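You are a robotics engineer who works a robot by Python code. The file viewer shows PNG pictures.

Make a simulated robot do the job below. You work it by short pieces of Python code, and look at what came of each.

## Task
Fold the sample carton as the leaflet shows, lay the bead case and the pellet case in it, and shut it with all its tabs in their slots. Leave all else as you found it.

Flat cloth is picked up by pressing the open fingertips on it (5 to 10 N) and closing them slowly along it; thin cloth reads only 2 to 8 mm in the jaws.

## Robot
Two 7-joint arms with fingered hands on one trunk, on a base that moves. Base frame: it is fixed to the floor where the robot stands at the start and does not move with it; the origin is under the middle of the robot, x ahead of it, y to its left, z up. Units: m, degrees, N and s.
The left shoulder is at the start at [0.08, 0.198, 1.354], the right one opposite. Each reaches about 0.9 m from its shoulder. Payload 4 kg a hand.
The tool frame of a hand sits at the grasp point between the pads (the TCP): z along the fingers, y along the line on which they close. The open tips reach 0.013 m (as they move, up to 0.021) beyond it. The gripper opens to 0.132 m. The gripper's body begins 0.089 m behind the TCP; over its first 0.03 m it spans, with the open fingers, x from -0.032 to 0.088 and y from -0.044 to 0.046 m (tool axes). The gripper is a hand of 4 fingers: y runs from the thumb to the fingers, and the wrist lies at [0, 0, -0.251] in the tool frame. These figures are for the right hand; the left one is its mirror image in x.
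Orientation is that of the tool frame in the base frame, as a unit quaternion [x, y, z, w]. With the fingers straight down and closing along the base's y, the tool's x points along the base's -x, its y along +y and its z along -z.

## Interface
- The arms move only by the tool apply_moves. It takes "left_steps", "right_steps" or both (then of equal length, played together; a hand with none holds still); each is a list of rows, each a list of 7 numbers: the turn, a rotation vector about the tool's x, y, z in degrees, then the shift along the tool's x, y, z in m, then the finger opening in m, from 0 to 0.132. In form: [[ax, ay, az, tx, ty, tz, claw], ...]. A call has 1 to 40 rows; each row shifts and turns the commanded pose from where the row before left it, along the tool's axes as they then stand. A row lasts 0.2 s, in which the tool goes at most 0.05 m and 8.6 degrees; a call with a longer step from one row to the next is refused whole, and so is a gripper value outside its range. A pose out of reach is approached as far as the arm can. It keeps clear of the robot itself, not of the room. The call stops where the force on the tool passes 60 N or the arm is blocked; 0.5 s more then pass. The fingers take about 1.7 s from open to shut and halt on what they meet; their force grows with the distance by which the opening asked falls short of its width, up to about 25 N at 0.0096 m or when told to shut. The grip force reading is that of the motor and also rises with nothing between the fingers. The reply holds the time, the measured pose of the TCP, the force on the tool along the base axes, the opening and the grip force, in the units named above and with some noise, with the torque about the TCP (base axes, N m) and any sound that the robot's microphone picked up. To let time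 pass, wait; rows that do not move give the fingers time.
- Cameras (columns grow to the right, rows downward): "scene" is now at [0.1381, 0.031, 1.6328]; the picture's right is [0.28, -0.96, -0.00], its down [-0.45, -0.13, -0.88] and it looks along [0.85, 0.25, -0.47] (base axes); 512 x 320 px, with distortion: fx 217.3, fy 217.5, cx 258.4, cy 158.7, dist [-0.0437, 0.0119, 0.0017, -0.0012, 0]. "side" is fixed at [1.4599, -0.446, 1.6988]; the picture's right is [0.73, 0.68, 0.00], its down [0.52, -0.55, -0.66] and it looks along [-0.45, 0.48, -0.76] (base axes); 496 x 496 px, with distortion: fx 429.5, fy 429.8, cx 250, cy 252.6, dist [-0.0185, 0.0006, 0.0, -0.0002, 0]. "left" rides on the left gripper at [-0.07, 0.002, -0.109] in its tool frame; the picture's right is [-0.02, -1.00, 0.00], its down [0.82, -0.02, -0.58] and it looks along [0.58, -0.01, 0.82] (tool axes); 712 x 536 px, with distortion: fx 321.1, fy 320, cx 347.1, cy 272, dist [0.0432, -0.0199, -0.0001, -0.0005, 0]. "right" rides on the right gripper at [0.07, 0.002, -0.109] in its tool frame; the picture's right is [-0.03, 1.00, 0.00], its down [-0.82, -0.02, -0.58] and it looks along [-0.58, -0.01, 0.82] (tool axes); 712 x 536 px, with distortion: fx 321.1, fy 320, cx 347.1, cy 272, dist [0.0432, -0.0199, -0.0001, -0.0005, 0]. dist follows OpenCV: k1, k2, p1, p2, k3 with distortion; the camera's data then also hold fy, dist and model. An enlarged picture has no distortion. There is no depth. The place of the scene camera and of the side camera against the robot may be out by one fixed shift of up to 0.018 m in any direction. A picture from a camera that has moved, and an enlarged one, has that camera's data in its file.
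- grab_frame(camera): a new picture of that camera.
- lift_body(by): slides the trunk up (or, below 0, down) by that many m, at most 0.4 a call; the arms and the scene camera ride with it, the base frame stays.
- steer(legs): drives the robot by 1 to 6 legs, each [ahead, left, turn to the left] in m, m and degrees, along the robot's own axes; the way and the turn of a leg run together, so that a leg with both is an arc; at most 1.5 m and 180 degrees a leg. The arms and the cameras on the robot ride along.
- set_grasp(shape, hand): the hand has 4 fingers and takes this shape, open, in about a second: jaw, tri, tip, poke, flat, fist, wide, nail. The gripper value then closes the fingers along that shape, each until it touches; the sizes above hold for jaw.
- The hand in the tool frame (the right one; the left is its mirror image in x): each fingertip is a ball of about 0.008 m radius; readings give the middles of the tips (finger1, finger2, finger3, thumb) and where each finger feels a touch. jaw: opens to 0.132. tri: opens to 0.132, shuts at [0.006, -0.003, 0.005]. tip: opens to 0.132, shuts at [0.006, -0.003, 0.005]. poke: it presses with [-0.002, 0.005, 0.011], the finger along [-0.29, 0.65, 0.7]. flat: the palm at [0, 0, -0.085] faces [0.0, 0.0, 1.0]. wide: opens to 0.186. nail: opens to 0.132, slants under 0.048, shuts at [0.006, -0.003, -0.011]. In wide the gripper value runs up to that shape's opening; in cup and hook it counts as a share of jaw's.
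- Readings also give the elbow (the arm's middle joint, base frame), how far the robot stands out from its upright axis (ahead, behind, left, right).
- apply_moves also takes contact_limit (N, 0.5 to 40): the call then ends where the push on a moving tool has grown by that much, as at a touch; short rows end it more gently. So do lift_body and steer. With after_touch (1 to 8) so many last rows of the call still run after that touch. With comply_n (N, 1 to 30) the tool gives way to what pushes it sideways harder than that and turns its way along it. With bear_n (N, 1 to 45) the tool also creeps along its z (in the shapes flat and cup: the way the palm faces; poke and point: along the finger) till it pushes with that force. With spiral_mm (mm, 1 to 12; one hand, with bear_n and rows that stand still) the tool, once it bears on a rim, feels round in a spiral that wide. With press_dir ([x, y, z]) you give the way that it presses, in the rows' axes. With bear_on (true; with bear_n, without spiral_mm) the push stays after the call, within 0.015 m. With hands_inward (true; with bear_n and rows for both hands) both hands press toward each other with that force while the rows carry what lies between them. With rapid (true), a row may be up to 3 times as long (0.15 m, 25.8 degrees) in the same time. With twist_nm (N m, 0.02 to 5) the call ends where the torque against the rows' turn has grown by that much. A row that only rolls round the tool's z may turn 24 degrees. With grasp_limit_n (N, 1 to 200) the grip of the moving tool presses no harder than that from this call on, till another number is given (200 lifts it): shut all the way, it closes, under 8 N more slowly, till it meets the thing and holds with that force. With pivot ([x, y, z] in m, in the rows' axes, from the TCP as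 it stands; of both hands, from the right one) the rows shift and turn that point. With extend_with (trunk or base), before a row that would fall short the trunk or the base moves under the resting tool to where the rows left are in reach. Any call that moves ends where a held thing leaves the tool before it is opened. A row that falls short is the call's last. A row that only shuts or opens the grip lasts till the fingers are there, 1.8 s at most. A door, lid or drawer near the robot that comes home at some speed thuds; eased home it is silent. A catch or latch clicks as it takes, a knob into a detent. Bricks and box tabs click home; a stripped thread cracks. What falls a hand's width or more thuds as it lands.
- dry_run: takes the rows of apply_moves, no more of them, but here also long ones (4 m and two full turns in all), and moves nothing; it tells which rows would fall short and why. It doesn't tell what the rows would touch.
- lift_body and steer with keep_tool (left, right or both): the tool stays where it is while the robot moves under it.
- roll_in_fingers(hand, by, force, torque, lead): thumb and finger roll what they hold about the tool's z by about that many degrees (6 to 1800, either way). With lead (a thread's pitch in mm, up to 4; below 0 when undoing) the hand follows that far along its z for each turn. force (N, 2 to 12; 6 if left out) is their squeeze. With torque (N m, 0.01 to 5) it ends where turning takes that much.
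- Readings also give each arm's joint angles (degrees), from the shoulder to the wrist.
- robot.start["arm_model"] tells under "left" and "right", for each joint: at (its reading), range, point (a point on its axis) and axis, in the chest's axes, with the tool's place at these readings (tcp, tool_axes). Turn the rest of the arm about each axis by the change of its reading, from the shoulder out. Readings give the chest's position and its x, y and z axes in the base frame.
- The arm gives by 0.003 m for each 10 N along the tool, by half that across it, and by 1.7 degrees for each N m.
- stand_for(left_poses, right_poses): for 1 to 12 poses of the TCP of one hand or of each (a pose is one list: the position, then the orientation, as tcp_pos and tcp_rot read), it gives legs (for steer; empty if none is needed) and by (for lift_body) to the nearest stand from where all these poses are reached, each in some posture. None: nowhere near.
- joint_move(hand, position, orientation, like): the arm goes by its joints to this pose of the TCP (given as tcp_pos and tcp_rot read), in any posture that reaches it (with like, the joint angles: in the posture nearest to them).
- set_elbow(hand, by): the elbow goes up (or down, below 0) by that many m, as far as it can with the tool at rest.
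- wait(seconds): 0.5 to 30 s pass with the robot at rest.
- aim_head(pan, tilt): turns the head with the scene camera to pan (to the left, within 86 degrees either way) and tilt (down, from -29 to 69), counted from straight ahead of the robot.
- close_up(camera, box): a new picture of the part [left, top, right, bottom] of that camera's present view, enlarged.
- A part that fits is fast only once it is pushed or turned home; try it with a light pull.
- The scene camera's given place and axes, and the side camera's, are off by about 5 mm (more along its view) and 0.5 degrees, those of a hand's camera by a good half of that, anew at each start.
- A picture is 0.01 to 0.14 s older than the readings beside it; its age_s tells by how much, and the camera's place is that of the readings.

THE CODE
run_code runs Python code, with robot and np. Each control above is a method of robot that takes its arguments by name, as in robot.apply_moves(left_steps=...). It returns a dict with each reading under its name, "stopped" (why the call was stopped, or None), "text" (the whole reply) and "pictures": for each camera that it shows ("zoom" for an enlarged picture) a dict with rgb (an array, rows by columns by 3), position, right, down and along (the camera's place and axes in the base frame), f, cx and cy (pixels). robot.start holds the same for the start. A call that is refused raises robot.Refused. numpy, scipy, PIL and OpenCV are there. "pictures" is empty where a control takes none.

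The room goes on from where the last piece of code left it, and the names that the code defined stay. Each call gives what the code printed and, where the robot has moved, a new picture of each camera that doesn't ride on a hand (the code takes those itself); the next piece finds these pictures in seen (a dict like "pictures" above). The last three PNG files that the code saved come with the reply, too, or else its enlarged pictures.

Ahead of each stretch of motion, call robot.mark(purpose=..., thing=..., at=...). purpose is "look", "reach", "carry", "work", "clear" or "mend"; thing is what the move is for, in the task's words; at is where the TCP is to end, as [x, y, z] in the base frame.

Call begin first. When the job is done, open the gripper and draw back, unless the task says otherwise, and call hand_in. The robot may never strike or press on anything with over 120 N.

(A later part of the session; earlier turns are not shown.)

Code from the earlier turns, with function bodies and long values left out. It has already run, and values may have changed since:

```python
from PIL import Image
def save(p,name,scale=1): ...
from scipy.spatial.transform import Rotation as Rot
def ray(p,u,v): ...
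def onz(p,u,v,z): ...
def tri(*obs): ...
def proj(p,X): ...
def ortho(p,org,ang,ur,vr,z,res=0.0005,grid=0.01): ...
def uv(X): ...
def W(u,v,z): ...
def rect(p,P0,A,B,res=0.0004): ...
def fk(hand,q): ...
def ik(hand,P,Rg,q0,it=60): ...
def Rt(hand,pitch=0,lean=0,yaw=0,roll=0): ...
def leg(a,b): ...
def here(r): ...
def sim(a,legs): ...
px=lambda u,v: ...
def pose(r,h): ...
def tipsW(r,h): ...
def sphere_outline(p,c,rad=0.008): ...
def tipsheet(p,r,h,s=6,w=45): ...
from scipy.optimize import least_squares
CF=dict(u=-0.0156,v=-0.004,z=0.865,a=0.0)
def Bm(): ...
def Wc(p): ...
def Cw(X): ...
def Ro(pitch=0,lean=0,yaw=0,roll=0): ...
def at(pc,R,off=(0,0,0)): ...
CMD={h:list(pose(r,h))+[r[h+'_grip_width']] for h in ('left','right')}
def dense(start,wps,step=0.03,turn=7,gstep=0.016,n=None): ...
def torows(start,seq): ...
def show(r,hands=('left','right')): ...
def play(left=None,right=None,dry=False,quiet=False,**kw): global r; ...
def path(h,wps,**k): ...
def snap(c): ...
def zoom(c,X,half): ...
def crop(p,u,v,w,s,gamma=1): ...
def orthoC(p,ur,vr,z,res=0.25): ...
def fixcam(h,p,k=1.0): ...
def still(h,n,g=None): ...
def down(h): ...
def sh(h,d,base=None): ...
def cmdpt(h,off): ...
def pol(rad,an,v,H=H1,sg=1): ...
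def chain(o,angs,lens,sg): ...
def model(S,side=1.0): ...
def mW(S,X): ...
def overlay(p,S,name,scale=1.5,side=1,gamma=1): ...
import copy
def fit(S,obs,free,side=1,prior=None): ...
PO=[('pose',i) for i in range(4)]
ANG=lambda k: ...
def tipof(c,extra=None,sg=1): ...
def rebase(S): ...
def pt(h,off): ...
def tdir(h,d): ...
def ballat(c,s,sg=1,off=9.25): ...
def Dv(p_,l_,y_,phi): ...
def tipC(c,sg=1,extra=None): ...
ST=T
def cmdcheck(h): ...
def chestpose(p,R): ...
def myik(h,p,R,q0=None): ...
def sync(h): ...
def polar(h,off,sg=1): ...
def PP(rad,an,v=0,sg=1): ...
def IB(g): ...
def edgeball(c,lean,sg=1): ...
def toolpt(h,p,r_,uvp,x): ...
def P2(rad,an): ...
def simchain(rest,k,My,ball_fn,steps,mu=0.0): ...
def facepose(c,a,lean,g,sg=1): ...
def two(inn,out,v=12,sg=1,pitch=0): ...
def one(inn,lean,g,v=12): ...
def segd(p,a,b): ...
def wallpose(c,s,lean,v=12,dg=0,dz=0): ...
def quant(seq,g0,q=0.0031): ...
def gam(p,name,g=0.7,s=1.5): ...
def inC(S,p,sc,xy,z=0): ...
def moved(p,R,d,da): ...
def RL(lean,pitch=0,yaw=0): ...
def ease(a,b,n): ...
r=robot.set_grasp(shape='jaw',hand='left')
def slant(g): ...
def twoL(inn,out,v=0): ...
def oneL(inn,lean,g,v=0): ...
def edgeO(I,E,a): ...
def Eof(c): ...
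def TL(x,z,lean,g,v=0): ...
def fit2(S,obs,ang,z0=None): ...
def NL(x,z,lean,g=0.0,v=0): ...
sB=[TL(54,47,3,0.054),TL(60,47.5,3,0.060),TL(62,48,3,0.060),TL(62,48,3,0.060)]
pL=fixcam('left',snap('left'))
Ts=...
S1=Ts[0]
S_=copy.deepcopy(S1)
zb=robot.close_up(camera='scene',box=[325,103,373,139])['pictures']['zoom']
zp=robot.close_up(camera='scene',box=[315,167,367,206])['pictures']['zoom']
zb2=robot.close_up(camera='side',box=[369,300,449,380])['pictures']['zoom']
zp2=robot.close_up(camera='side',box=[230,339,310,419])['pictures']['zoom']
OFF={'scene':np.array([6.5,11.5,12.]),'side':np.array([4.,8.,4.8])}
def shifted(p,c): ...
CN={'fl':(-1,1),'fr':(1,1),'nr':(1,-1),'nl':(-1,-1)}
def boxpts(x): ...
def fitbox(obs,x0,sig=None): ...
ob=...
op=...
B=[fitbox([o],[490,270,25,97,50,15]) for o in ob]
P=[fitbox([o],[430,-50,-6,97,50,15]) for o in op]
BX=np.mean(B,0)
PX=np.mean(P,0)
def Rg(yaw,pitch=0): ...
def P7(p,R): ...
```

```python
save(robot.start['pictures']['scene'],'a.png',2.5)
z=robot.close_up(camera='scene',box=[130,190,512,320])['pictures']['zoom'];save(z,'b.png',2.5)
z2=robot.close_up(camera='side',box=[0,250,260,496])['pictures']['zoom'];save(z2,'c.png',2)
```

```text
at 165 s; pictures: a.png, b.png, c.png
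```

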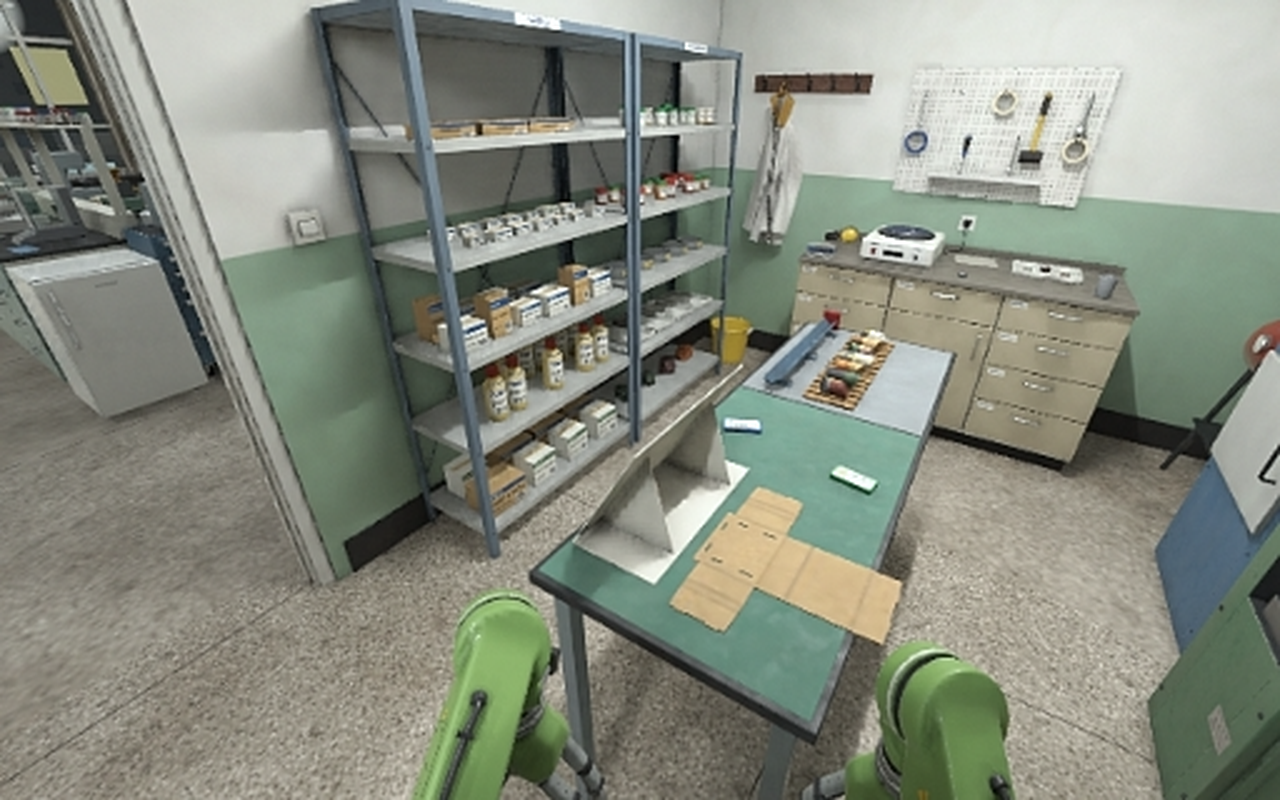

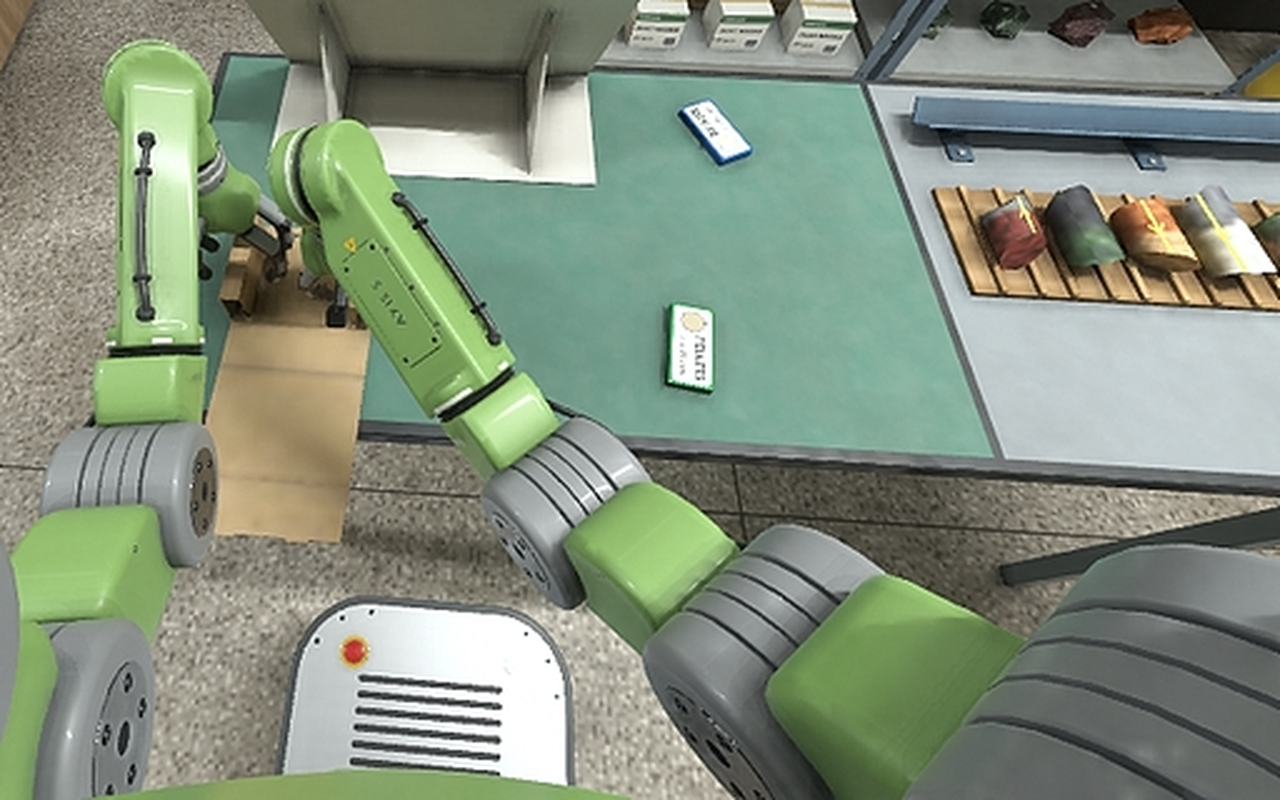

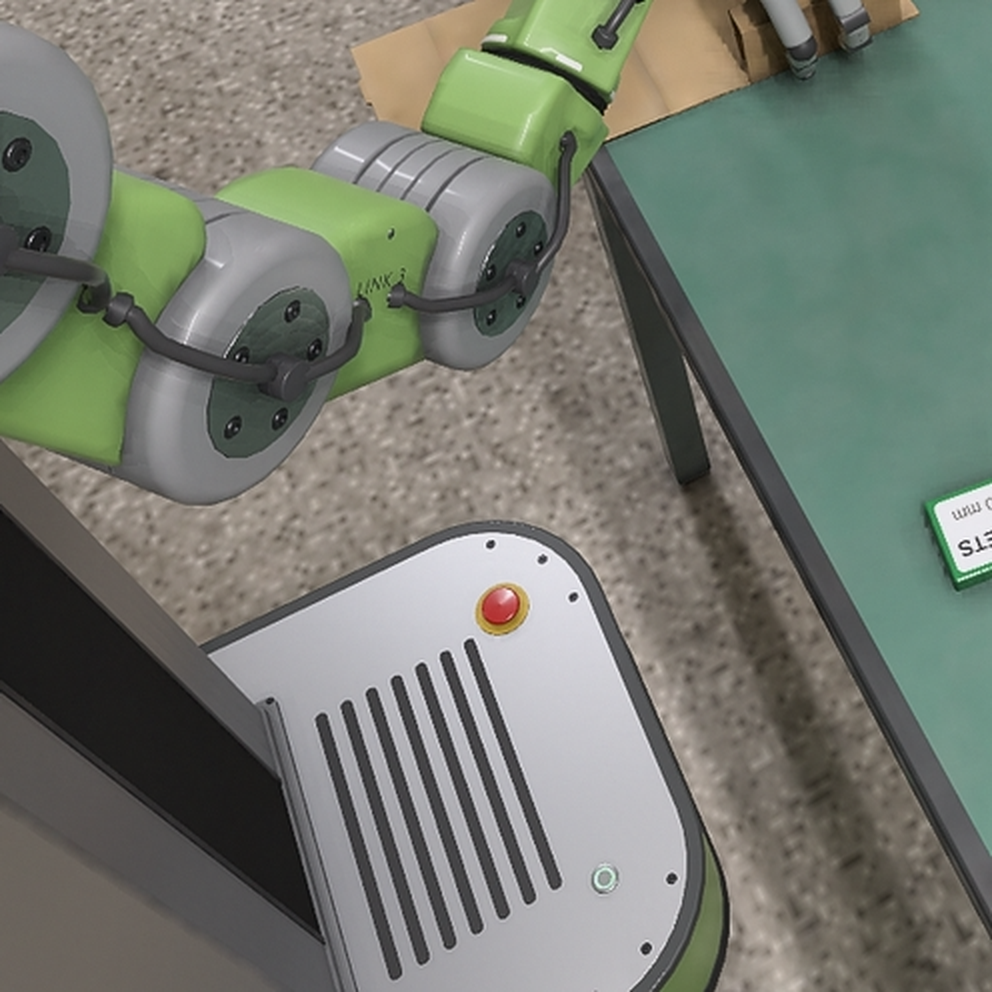

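```python
BW=Wc((BX[0],BX[1],0));PW=Wc((PX[0],PX[1],0));Ba=BX[2]+CF['a'];Pa=PX[2]+CF['a']
CF_old=dict(CF);CF_new=dict(u=-0.100,v=-0.100,z=CF['z'],a=0.0)
CF.update(CF_new);DB=Bm()@np.array([0.015,0.085,0])
print(Cw(BW),Cw(PW),Ba,Pa)
def tst(h,L,q):
    q=np.array(q,float)
    for nm,pc,R in L:
        q2,e=myik(h,Wc(pc)-DB,R,q);print(h,nm,q2,e)
        if e<0.002:q=q2.astype(float)
b=Cw(BW);p_=Cw(PW)
tst('right',[('bead hover',(b[0],b[1],85),Rg(Ba-90)),('bead',(b[0],b[1],14),Rg(Ba-90)),('mid',(300,0,100),Rg(-30)),('place far',(0,26,17),Rg(0)),('pellet',(p_[0],p_[1],14),Rg(Pa+90)),('place near',(0,-26,17),Rg(0)),('hold',(-10,-62,58),Ro(45,0)),('flap',(90,0,35),Ro(0,15)),('flap2',(90,0,35),Ro(0,-10))],[0,30,10,60,135,120,100])
tst('right',[('pellet -',(p_[0],p_[1],14),Rg(Pa-90))],[0,0,30,80,125,140,120])
tst('left',[('hover',(-260,0,65),RL(20)),('hook',(-252,0,0),RL(25)),('pinch',(-226,0,20),RL(-21)),('hook2',(-190,0,5),RL(25)),('45',(-140,0,125),RL(15)),('90',(-20,0,170),RL(10)),('top',(-59,0,185),RL(10)),('down',(50,0,70),RL(20)),('back',(-50,0,70),RL(35))],[25,-5,60,45,75,-140,-55])
CF.update(CF_old)
```

```text
[494.6901 278.7758   0.    ] [419.4841 -36.02     0.    ] 25.813532935897598 -9.064848524762542
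right bead hover [ 11  54   2  44 137 124  99] 0.0
right bead [ 11  59  -7  33 148 103 110] 0.0002
right mid [-14 -43  84  72 117 151  71] 0.0002
right place far [-49  19  24  61 132 131  90] 0.0
right pellet [  9 -44  64  86 130 134 -50] 0.0002
right place near [-54   8  35  62 130 134  93] 0.0
right hold [-80  -6  31  82  97 117 122] 0.0
right flap [-36 -10  38  85 145 132  81] 0.0001
right flap2 [-47  -7  67  40 122 136  84] 0.0
right pellet - [  9 -35  49  96 124 143 123] 0.0001
left hover [  48  -11   82   26   72 -145  -76] 0.0001
left hook [  49   -6   68   25   68 -135  -85] 0.0
left pinch [  21  -37   69   70   19 -115  -75] 0.0
left hook2 [  43  -20   80   29   68 -133  -81] 0.0
left 45 [  32  -39   94   53   87 -162  -43] 0.0184
left 90 [   8  -54   94   69   88 -163  -15] 0.0964
left top [  15  -61   94   67   93 -163  -15] 0.196
left down [   3  -50   87   68   69 -132  -39] 0.0001
left back [  30  -40   88   49   93 -148  -50] 0.0003
at 165 s; pictures: none, as the robot has not moved
```

```python
CF.update(CF_new)
Ls=[('hook',(-252,0,0),RL(25)),('pinch',(-226,0,20),RL(-21)),('hook2',(-190,0,5),RL(25)),('45',(-140,0,125),RL(15)),('70',(-70,0,165),RL(15)),('90',(-20,0,170),RL(10)),('top',(-59,0,185),RL(10)),('top25',(-59,0,185),RL(25)),('top40',(-59,0,185),RL(40)),('half',(25,0,150),RL(20)),('down',(50,0,70),RL(20))]
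for db in ([0.015,0.085,0.075],[0.015,0.085,0.0],[0,0,0.0],[0,0,0.075],[0.06,0.075,0.075]):
    DB=Bm()@np.array(db);q=np.array([25,-5,60,45,75,-140,-55.]);out=[]
    for nm,pc,R in Ls:
        q2,e=myik('left',Wc(pc)-DB,R,q);out.append((nm,float(e),int(q2[2]),int(q2[5])))
        if e<0.002:q=q2.astype(float)
    print(db,out)
CF.update(CF_old)
```

```text
[0.015, 0.085, 0.075] [('hook', 0.0, 33, -132), ('pinch', 0.0, 27, -112), ('hook2', 0.0, 40, -134), ('45', 0.0001, 82, -143), ('70', 0.0003, 89, -149), ('90', 0.0002, 87, -147), ('top', 0.0005, 91, -152), ('top25', 0.0007, 93, -157), ('top40', 0.01, 94, -162), ('half', 0.0001, 80, -142), ('down', 0.0, 59, -126)]
[0.015, 0.085, 0.0] [('hook', 0.0, 63, -140), ('pinch', 0.0, 51, -123), ('hook2', 0.0, 74, -138), ('45', 0.0184, 94, -162), ('70', 0.1214, 94, -163), ('90', 0.0964, 94, -163), ('top', 0.196, 94, -163), ('top25', 0.2443, 94, -163), ('top40', 0.2342, 94, -163), ('half', 0.0049, 94, -160), ('down', 0.0001, 84, -134)]
[0, 0, 0.0] [('hook', 0.0, 43, -135), ('pinch', 0.0, 46, -124), ('hook2', 0.0, 57, -134), ('45', 0.0003, 90, -149), ('70', 0.0088, 94, -160), ('90', 0.0104, 94, -160), ('top', 0.0505, 94, -163), ('top25', 0.0376, 94, -163), ('top40', 0.0175, 94, -163), ('half', 0.0003, 90, -150), ('down', 0.0, 76, -133)]
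[0, 0, 0.075] [('hook', 0.0, 13, -123), ('pinch', 0.0, 20, -113), ('hook2', 0.0, 23, -127), ('45', 0.0001, 68, -141), ('70', 0.0001, 84, -141), ('90', 0.0001, 85, -140), ('top', 0.0002, 88, -144), ('top25', 0.0002, 88, -145), ('top40', 0.0002, 87, -145), ('half', 0.0001, 81, -133), ('down', 0.0, 66, -118)]
[0.06, 0.075, 0.075] [('hook', 0.0, 20, -129), ('pinch', 0.0, 21, -110), ('hook2', 0.0, 31, -134), ('45', 0.0001, 80, -143), ('70', 0.0003, 90, -150), ('90', 0.0003, 89, -148), ('top', 0.0005, 92, -153), ('top25', 0.0023, 94, -159), ('top40', 0.0202, 94, -163), ('half', 0.0001, 84, -143), ('down', 0.0, 66, -127)]
at 165 s; pictures: none, as the robot has not moved
```

```python
def interp(a,b,s):
    return (a[0]+s*(b[0]-a[0]),a[1]@Rot.from_rotvec(s*Rot.from_matrix(a[1].T@b[1]).as_rotvec()).as_matrix(),a[2]+s*(b[2]-a[2]))
CF.update(CF_old)
CMD['right'][0]=Wc(cmdcheck('right'));print(Cw(CMD['right'][0]),Cw(pose(r,'right')[0]))
o_old=Wc((0,0,0));a_old=CF['a'];cr=Cw(CMD['right'][0])
grip=(Wc((-68.5,0,29)),RL(0),0.016)
sL=[TL(68.5,42,2,0.050),TL(68.5,35,1,0.040),TL(68.5,30,0,0.030),(grip[0],grip[1],0.020),grip,grip,grip]
upR=[(Wc((62,-11,24)),CMD['right'][1],0.042),(Wc((64,-11,50)),Ro(9,0),0.044),(Wc((66,-11,78)),Ro(7,0),0.050)]
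CF.update(CF_new);o_new=Wc((0,0,0));DB=Bm()@np.array([0.015,0.085,0])
n=14;tot=-90-a_old
for k in range(1,n+1):
    x=k/n;s=x-0.25*np.sin(2*np.pi*x)/(2*np.pi)*1.0
    Rz=Rot.from_euler('z',tot*s,degrees=True).as_matrix();sL.append((o_old+s*(o_new-o_old)+Rz@(grip[0]-o_old),Rz@grip[1],0.016))
end=sL[-1];print(Cw(end[0]))
sL+=[end,(end[0],end[1],0.034),(end[0]+[0,0,0.012],end[1],0.048),(end[0]+[0,0,0.040],end[1],0.055)]
hovL=(Wc((-258,0,68))-DB,RL(20),0.055)
sL+=dense(sL[-1],[(Wc((-45,45,88)),interp(end,hovL,0.17)[1],0.055),hovL],step=0.035,turn=8.2)
hovR=(BW+[0,0,0.085]-DB,Rg(Ba-90),0.125)
sR=upR+dense(upR[-1],[(Wc((170,20,112)),Rg(-8),0.075),(Wc((400,85,115)),Rg(-42),0.11),hovR],step=0.027,turn=6)
print(len(sL),len(sR));play(left=sL,right=sR,dry=True)
```

```text
[62.4355 -7.2784 11.4337] [63.9798 -6.7123 19.3   ]
[ 0.  68.5 29. ]
37 22
37 rows: every row is in reach
left fingertips at the last pose, as now bent (base frame): [[0.575, -0.027, 0.938], [0.585, 0.007, 0.938], [0.516, 0.028, 0.912], [0.506, -0.007, 0.912]]
right fingertips at the last pose, as now bent (base frame): [[1.324, 0.074, 0.941], [1.359, 0.081, 0.941], [1.368, 0.025, 0.941], [1.332, 0.018, 0.941]]
at 165 s; pictures: scene, side
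```

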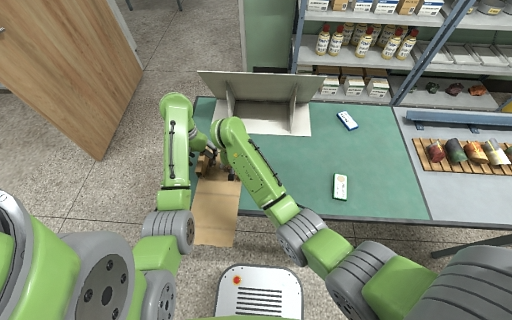

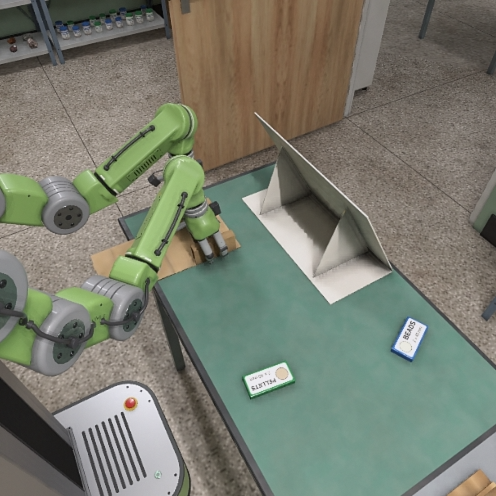

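```python
robot.mark(purpose='carry',thing='sample carton',at=[float(x) for x in end[0]])
play(left=sL[:22],right=sR,grasp_limit_n=8)
ST['pose']=[0,0,0,-90];ST['R']=[92,86,92]
pL=fixcam('left',snap('left'));overlay(pL,ST,'a.png',1.5,-1)
```

```text
t 170.5 stopped None
  left tcp [-0.7 69.9 26.9] cmd-err [-0.7  1.4 -2.1] 0.8 F [ 0.9 -0.9  0.7] T [ 0.01 -0.02  0.  ] w 0.0204 gf 8.0 q [  -4   12   23   77   58 -146 -116]
  right tcp [480.7 193.2  85. ] cmd-err [ 1.  -0.6  0. ] 0.3 F [ 0.8 -0.3  0. ] T [0.   0.   0.03] w 0.1258 gf 0.0 q [ 11  52   2  48 135 128  97]
  * left_touch [[-0.0189, 0.0123, 0.0047], [0.0184, 0.0118, 0.0043], [0.0189, -0.0112, 0.0043], [-0.0181, -0.0094, 0.0038]]
  * left joints allow a turn about the tool's z of [60.0, -310.0]
  * right joints allow a turn about the tool's z of [70.0, -280.0]
at 170 s; pictures: scene, side, a.png
```

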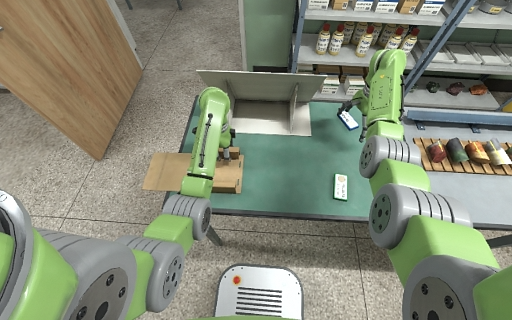

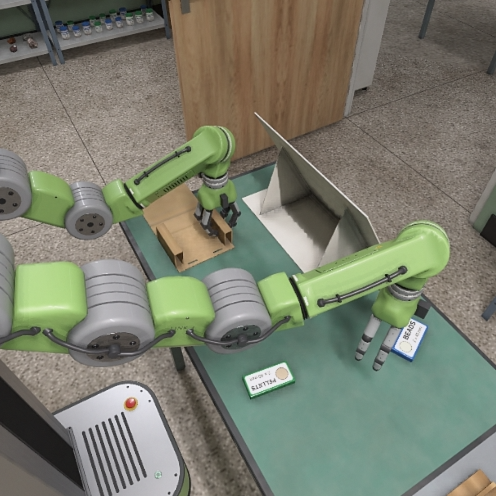

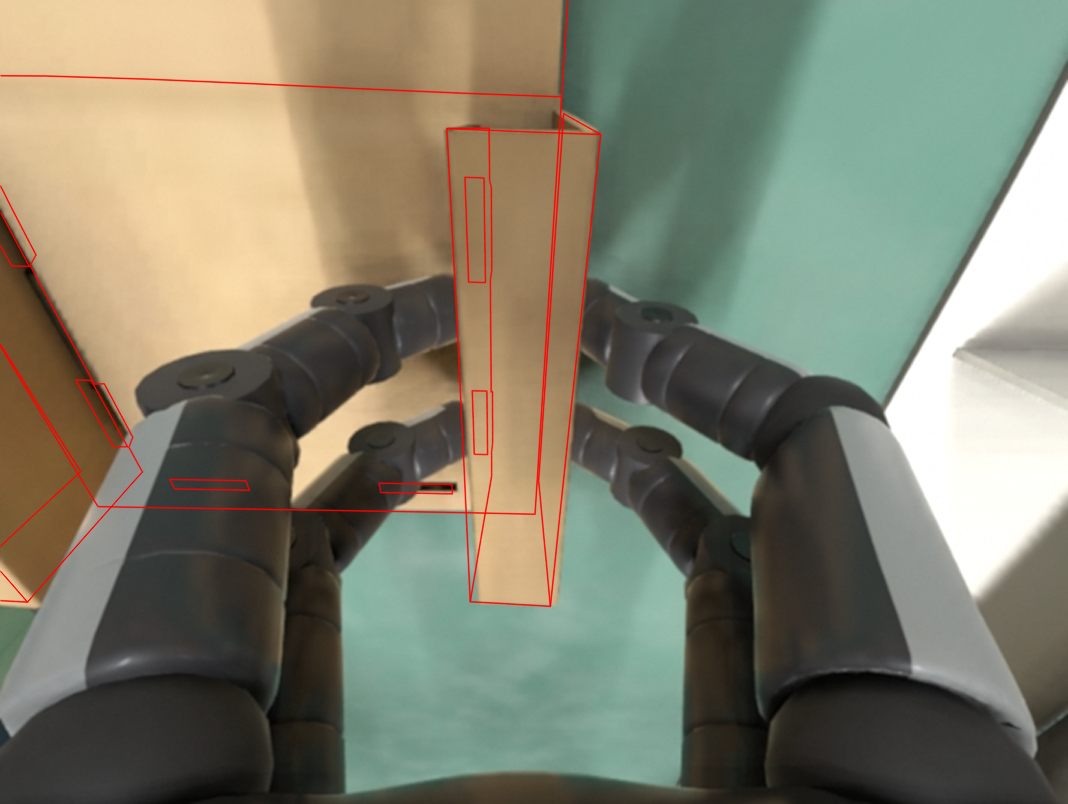

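```python
robot.mark(purpose='clear',thing='sample carton',at=[float(x) for x in hovL[0]])
play(left=sL[22:],grasp_limit_n=200)
h0=here(r);print(h0)
robot.mark(purpose='reach',thing='bead case',at=[float(x) for x in BW+[0,0,0.085]])
x0,y0,hd0=r['robot x, y, heading']
r=robot.steer(legs=[[float(x) for x in leg(h0,[h0[0]+0.015,h0[1]+0.085,h0[2]])]])
print(r['stopped'],here(r),r['robot x, y, heading'])
for h in ('left','right'):
    sync(h);print(h,np.round(Cw(CMD[h][0]),1),np.round(cmdcheck(h),1))
pR=fixcam('right',snap('right'));pL=fixcam('left',snap('left'));save(pR,'a.png',1.5);overlay(pL,ST,'b.png',1.5,1)
```

```text
t 175.4 stopped None
  left tcp [-273.3  -85.2   69.5] cmd-err [-0.3 -0.2  1.5] 0.9 F [-0.5  0.2  0.5] T [ 0.03  0.02 -0.01] w 0.0551 gf 0.2 q [  48  -13   83   29   74 -148  -72]
  * left joints allow a turn about the tool's z of [110.0, -250.0]
[np.float64(0.05888577684118191), np.float64(-0.5708340523180188), 89.1]
None [np.float64(0.07576128956340251), np.float64(-0.4829321349876091), 89.30000000000001] [0.8871, -0.4141, 72.4]
left [-257.4    0.6   67.6] [-258.3   -1.3   69.2]
right [495.3 278.7  83.8] [495.5 276.6  85.5]
at 177 s; pictures: scene, side, a.png, b.png
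```

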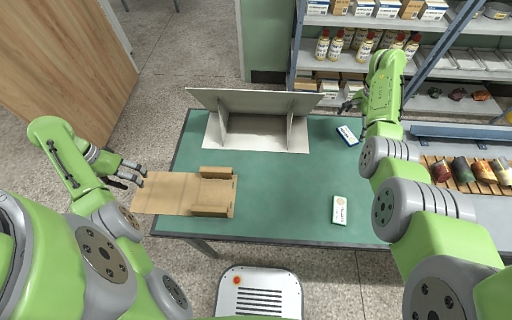

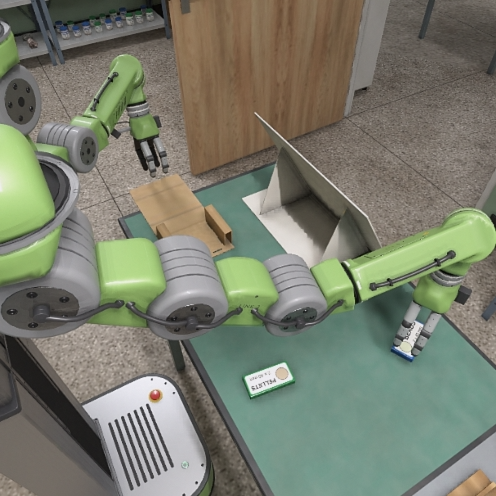

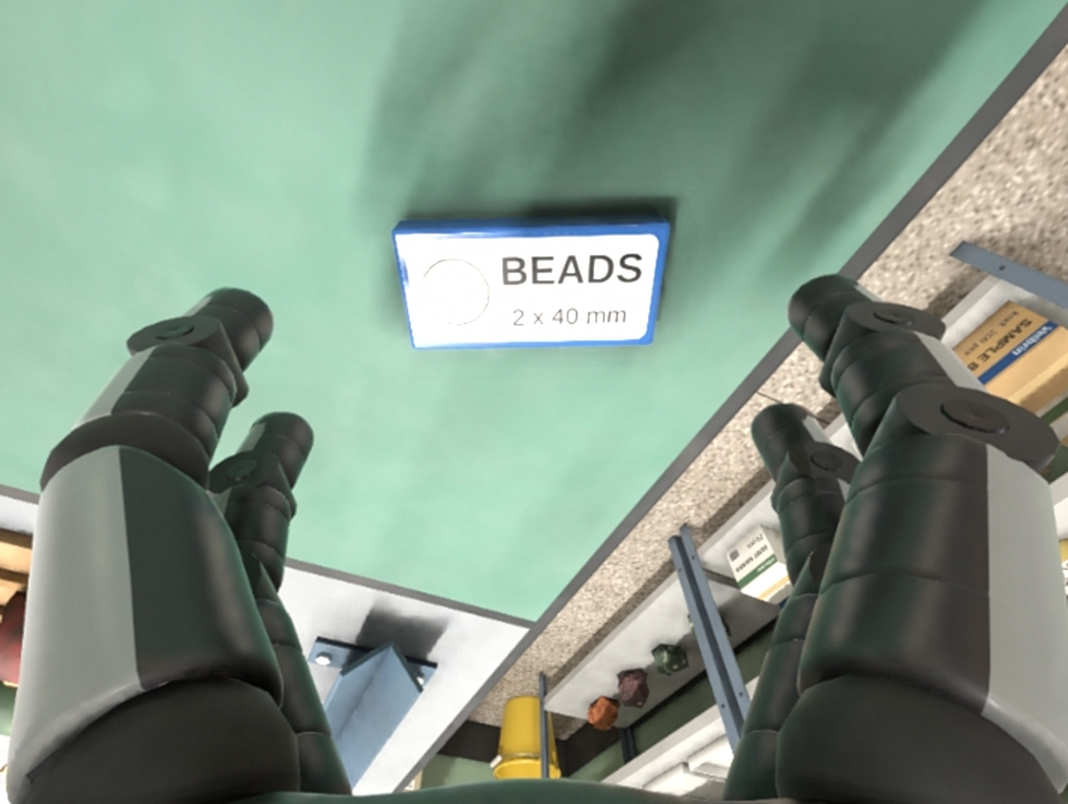

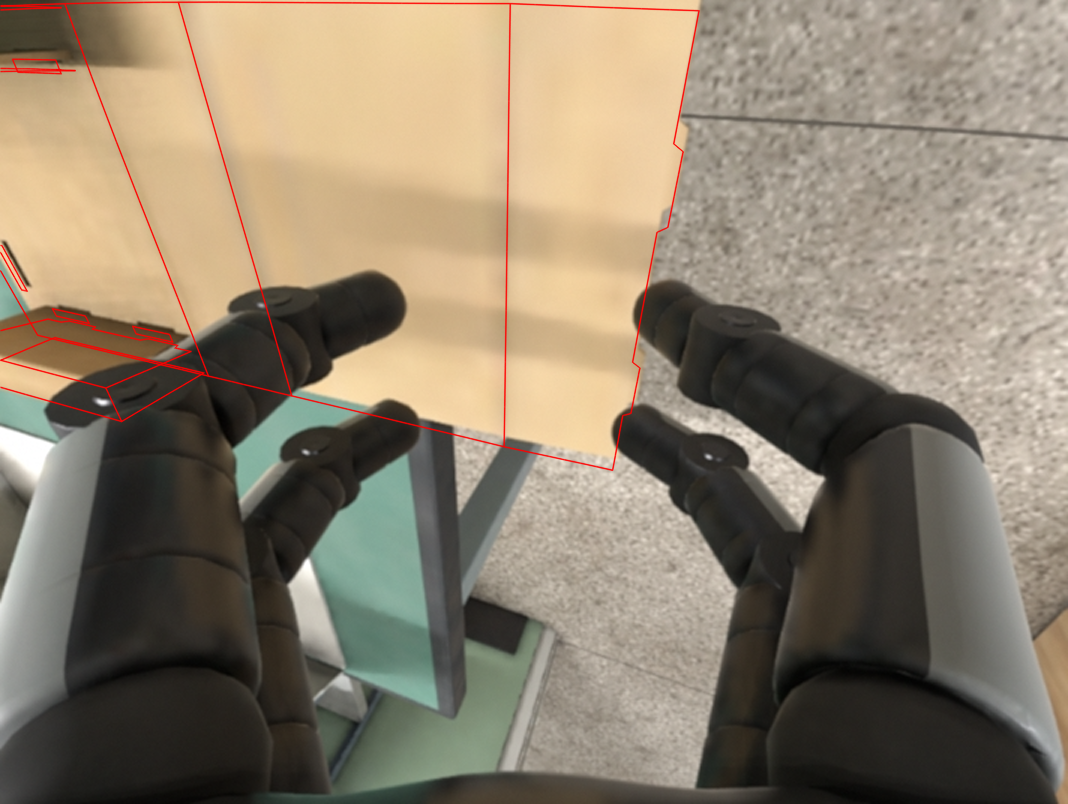

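```python
for h in ('left','right'): CMD[h][0]=Wc(cmdcheck(h))
b=Cw(BW)
bx=fitbox([(pR,1.5,dict(fl=(671,224),fr=(653,345),nr=(413,350),nl=(392,231),nl0=(399,220),fl0=(668,216)),0)],[b[0],b[1],Ba,96.5,47,13,0],sig=np.array([100,100,100,.3,.3,.5,5]))
zs=robot.close_up(camera='scene',box=[120,145,250,235])['pictures']['zoom'];overlay(shifted(zs,'scene'),ST,'a.png',2.5,-1)
zd=robot.close_up(camera='side',box=[120,165,245,285])['pictures']['zoom'];save(zd,'b.png',2)
```

```text
[494.8 280.1  25.7  96.6  46.8  12.7   2.6] rms 0.81
at 177 s; pictures: scene, side, a.png, b.png
```

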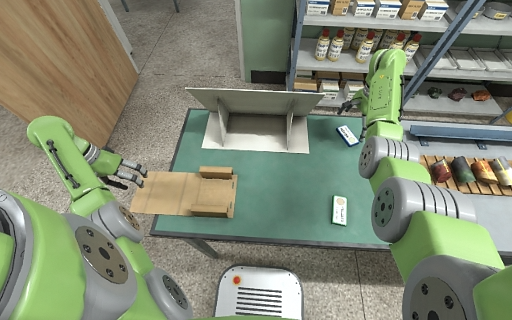

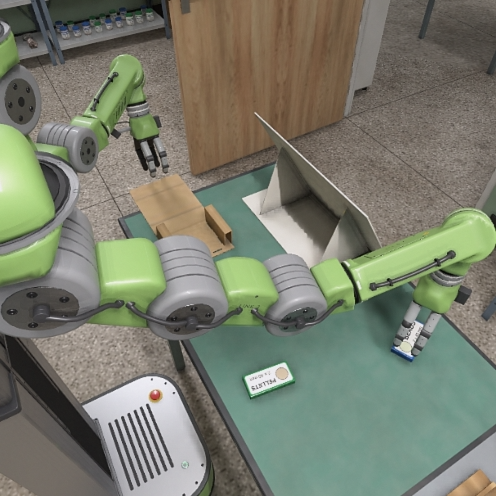

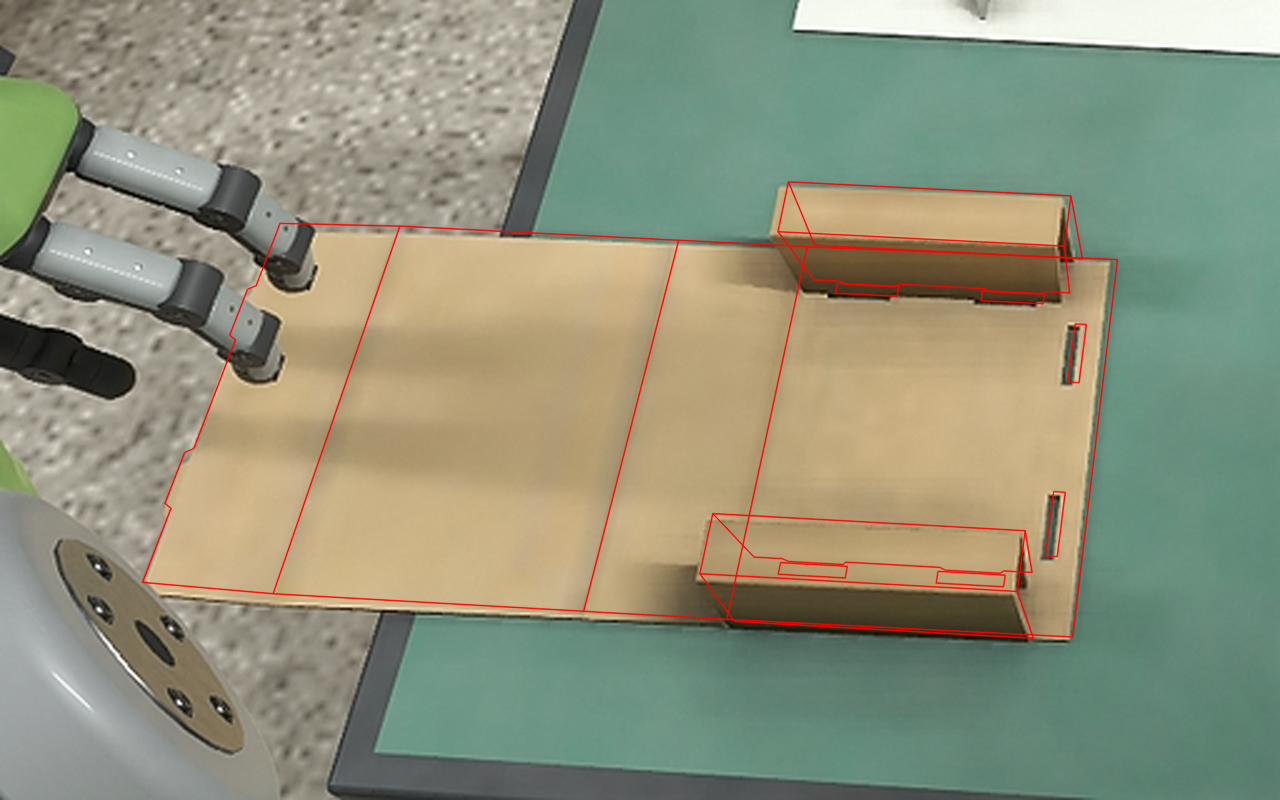

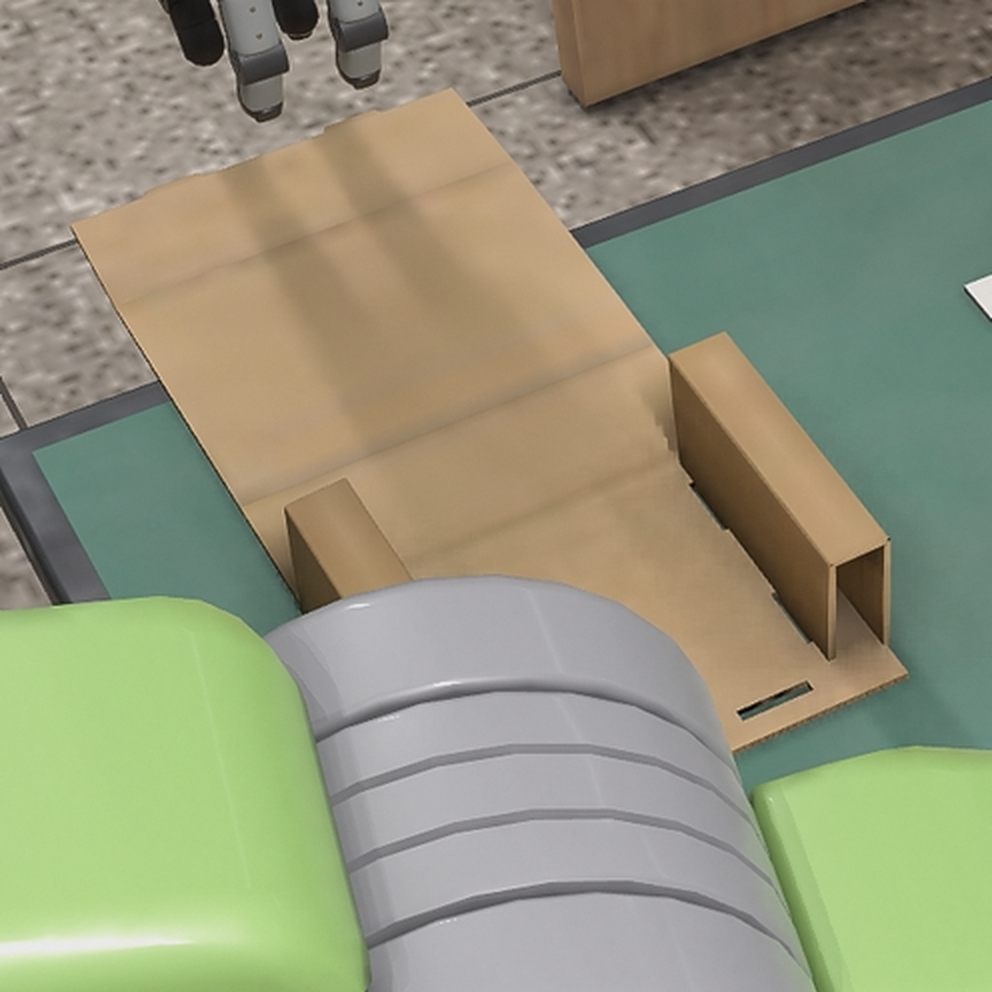

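```python
Rb=Rg(bx[2]-90);pb=Wc((bx[0],bx[1],16))
sR=[(pb+[0,0,dz/1000],Rb,g) for dz,g in [(55,0.122),(36,0.120),(19,0.116),(8,0.116),(2,0.116),(0,0.116),(0,0.116),(0,0.104),(0,0.085)]]
robot.mark(purpose='reach',thing='bead case',at=[float(x) for x in pb])
play(right=sR,grasp_limit_n=10)
print(np.round([Cw(x) for x in tipsW(r,'right')],1))
pR=fixcam('right',snap('right'));save(pR,'a.png',1.5)
```

```text
t 180.8 stopped None
  right tcp [493.7 278.8  16.8] cmd-err [-1.  -1.3  0.8] 0.2 F [ 0.1 -0.1 -0.1] T [-0.01  0.01  0.  ] w 0.0938 gf 10.6 q [ 11  61 -13  38 147 104 110]
  * left_mean force [-0.02, -0.02, 0.02]
  * right_mean force [0.06, -0.17, 0.12]
  * right_touch [[0.0179, 0.047, 0.0055], [-0.0192, 0.0485, 0.0058], [-0.018, -0.0503, 0.0063], [0.0195, -0.0512, 0.0046]]
  * right joints allow a turn about the tool's z of [60.0, -280.0]
[[454.4 319.   10.9]
 [487.1 335.2  10.6]
 [533.8 236.4  11. ]
 [502.  220.8  10.4]]
at 181 s; pictures: scene, side, a.png
```

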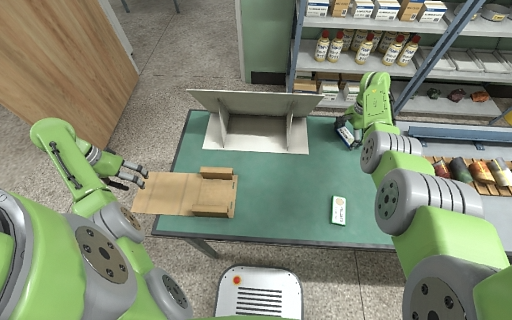

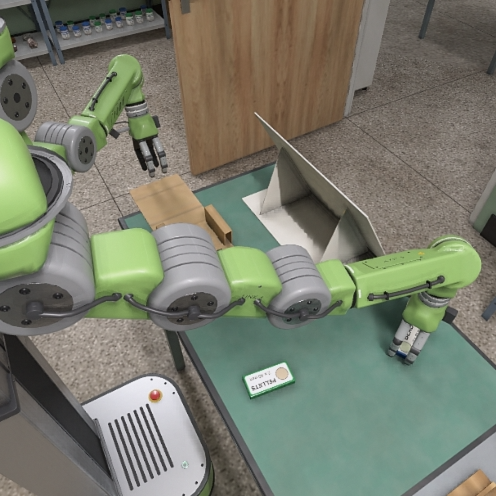

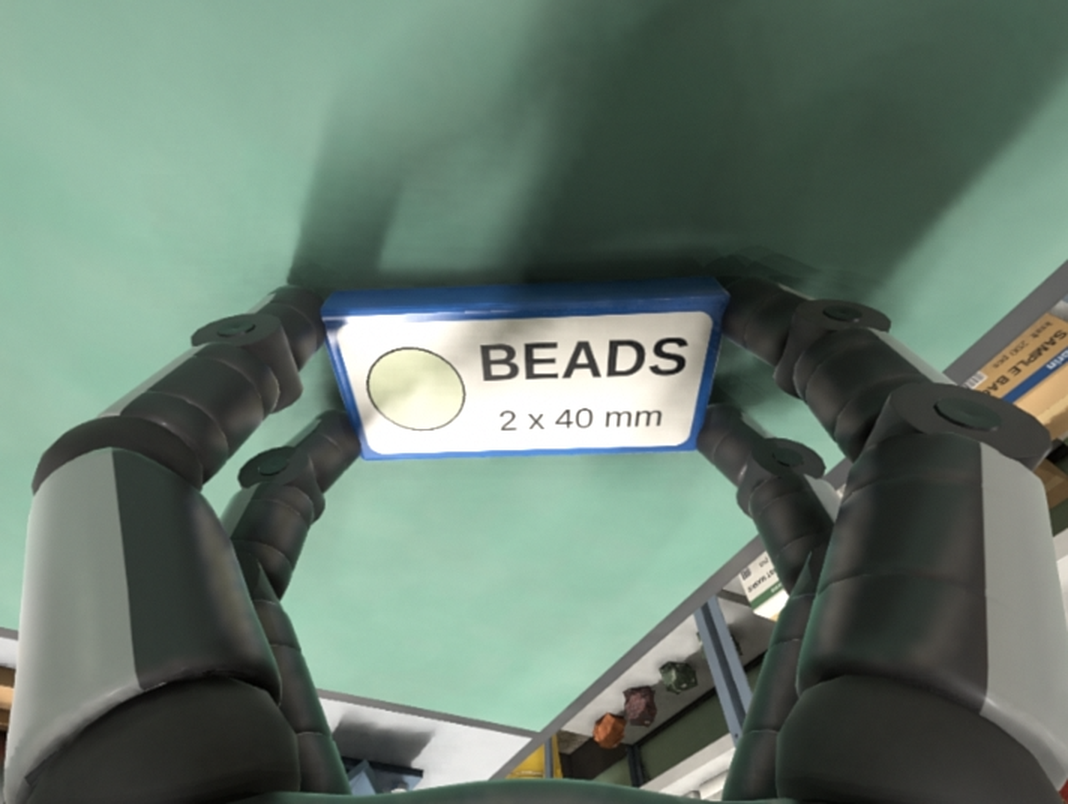

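```python
def inhand(x):
    p,R=pose(r,'right');c=R.T@(Wc((x[0],x[1],x[6]))-p)*1000
    ax=R.T@Bm()@np.array([-np.sin(np.radians(x[2])),np.cos(np.radians(x[2])),0]);return c,np.degrees(np.arctan(ax[0]/ax[1]))
bx2=fitbox([(pR,1.5,dict(fl=(729,297),fr=(700,453),nr=(364,461),nl=(321,315),nl0=(328,294),fl0=(712,278)),0)],bx,sig=np.array([100,100,100,.3,.3,.5,5]))
cB,aB=inhand(bx2);print(cB,aB)
g=CMD['right'][2]
hov=(Wc((-2,24,82)),Rg(0.6),g)
w=[(pb+[0,0,0.03],Rb,g),(Wc((480,235,85)),Rg(bx[2]-90+8),g),(Wc((420,120,100)),Rg(-40),g),(Wc((250,45,105)),Rg(-15),g),(Wc((60,26,95)),Rg(0),g),hov]
sR=[(pb+[0,0,0.008],Rb,g)];sR+=dense(sR[0],w,step=0.033,turn=7)
robot.mark(purpose='carry',thing='bead case',at=[float(x) for x in Wc((-2,24,18))])
play(right=sR)
pR=fixcam('right',snap('right'));S1=copy.deepcopy(ST);S1['pose']=[-2,-2,0,-89.4];overlay(pR,S1,'a.png',1.5,-1)
```

```text
[496.1 280.   26.9  96.7  46.7  12.2   1.2] rms 1.26
[-2.6689  0.0672 15.5569] 1.241369936749914
t 186.2 stopped None
  right tcp [-2.1 23.4 83.8] cmd-err [-0.1 -0.6  1.8] 0.3 F [ 0.2  0.2 -1. ] T [0.03 0.02 0.04] w 0.0937 gf 10.2 q [-49  20  27  67 118 151  75]
  * right_touch [[0.0178, 0.0469, 0.0056], [-0.0197, 0.0478, 0.0063], [-0.0174, -0.0502, 0.0054], [0.0188, -0.0509, 0.0045]]
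  * right joints allow a turn about the tool's z of [100.0, -270.0]
at 186 s; pictures: scene, side, a.png
```

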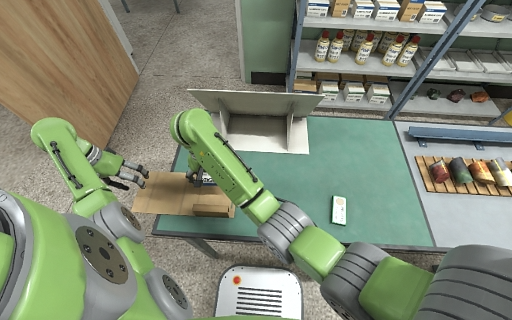

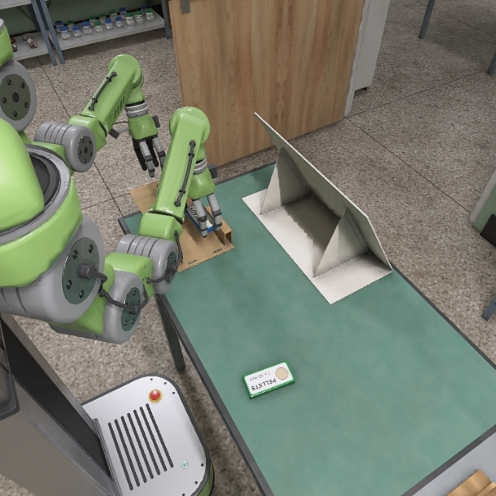

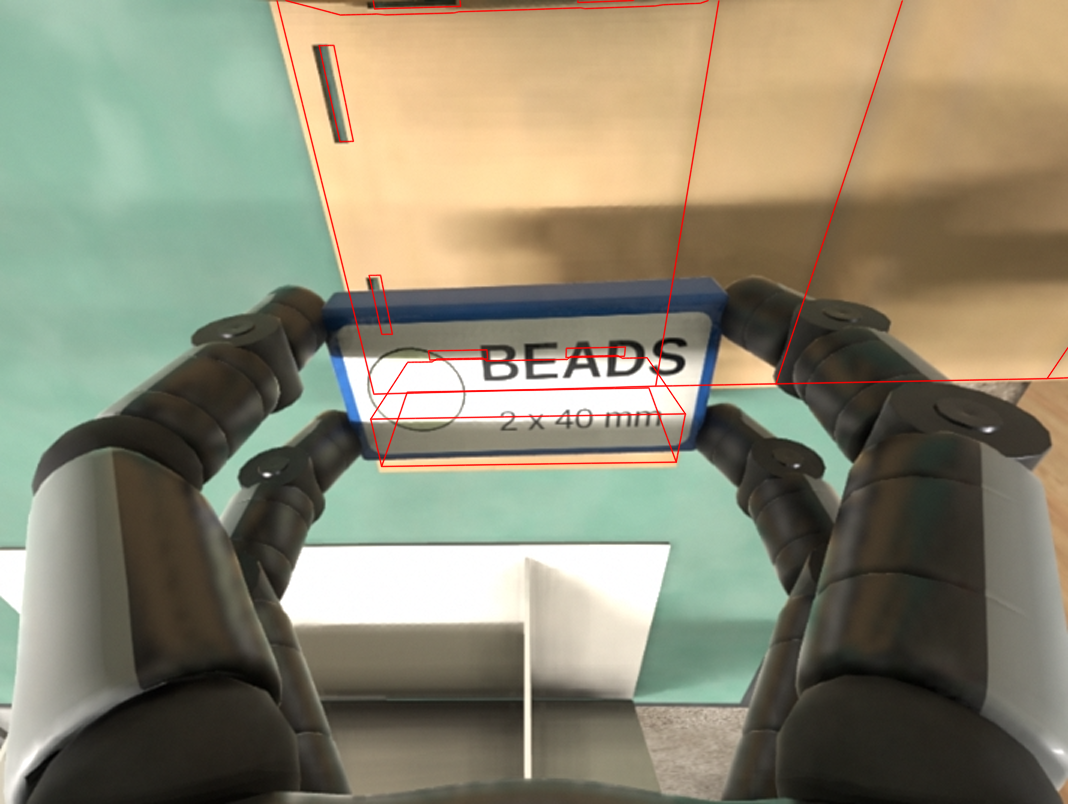

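```python
S1=fit(S1,[(pR,1.5,{'Fso1r+':(313,45),'Fsi1r+':(329,45),'Fso2r+':(334,143),'Fsi2r+':(348,142),'L2f-':(377,471),'L2b-':(675,467),'Rsi1f+':(367,8),'Fso2l+':(366,277)})],PO)
SC=copy.deepcopy(S1)
def placepose(vc,c,a,dz=0):
    du,dv,z0,da=SC['pose'];yaw=da+90;R=Rg(yaw-a)
    P=Wc(Rot.from_euler('z',yaw,degrees=True).apply([0,vc,0])+[du,dv,z0+2.5+dz]);return P-R@c/1000,R
pp,Rp=placepose(27,cB,aB);print(Cw(pp))
ax=Rp@np.array([np.sin(np.radians(aB)),np.cos(np.radians(aB)),0]);print(np.degrees(np.arctan((ax@Bm())[1]/(ax@Bm())[0])),SC['pose'][3]+90)
```

```text
{'R': [92, 86, 92], 'L': [87.9, 94.6, 92.0], 'B': [0, 0, 0], 'pose': [-1.1, -1.9, 2.6, -89.4]} res [-0.2  0.2 -0.9 -0.   0.3 -0.3  0.   0.2  0.1 -0.   0.2 -0.3  1.2 -0.  -0.9  0.4]
[-1.3654 22.4353 20.6726]
0.6095905901405841 0.6095905901405843
at 186 s; pictures: none, as the robot has not moved
```

```python
g=CMD['right'][2]
play(right=[(pp+[0,0,dz/1000],Rp,g) for dz in (48,30,15,6)],quiet=True)
play(right=[(pp+[0,0,dz/1000],Rp,g) for dz in (2,-1,-4)],contact_limit=3)
pR=fixcam('right',snap('right'));overlay(pR,SC,'a.png',1.5,-1)
```

```text
t 188.8 stopped stopped in row 3 (right hand): the force on the tool changed by as much as was asked; the commanded pose now lies on the row's line, as far along as the tool got
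  right tcp [-1.9 23.9 18.8] cmd-err [0. 0. 0.] 0.0 F [-0.7  0.1  0.2] T [-0.01  0.03 -0.01] w 0.094 gf 10.0 q [-49  23  14  68 131 134  90]
  * right_touch [[0.018, 0.0478, 0.0066], [-0.0189, 0.048, 0.0056], [-0.0179, -0.0502, 0.0063], [0.0187, -0.051, 0.0055]]
  * right joints allow a turn about the tool's z of [80.0, -270.0]
  * stopped in row 3 (right hand) the force on the tool changed by as much as was asked; the commanded pose now lies on the row's line, as far along as the tool got
at 189 s; pictures: scene, side, a.png
```

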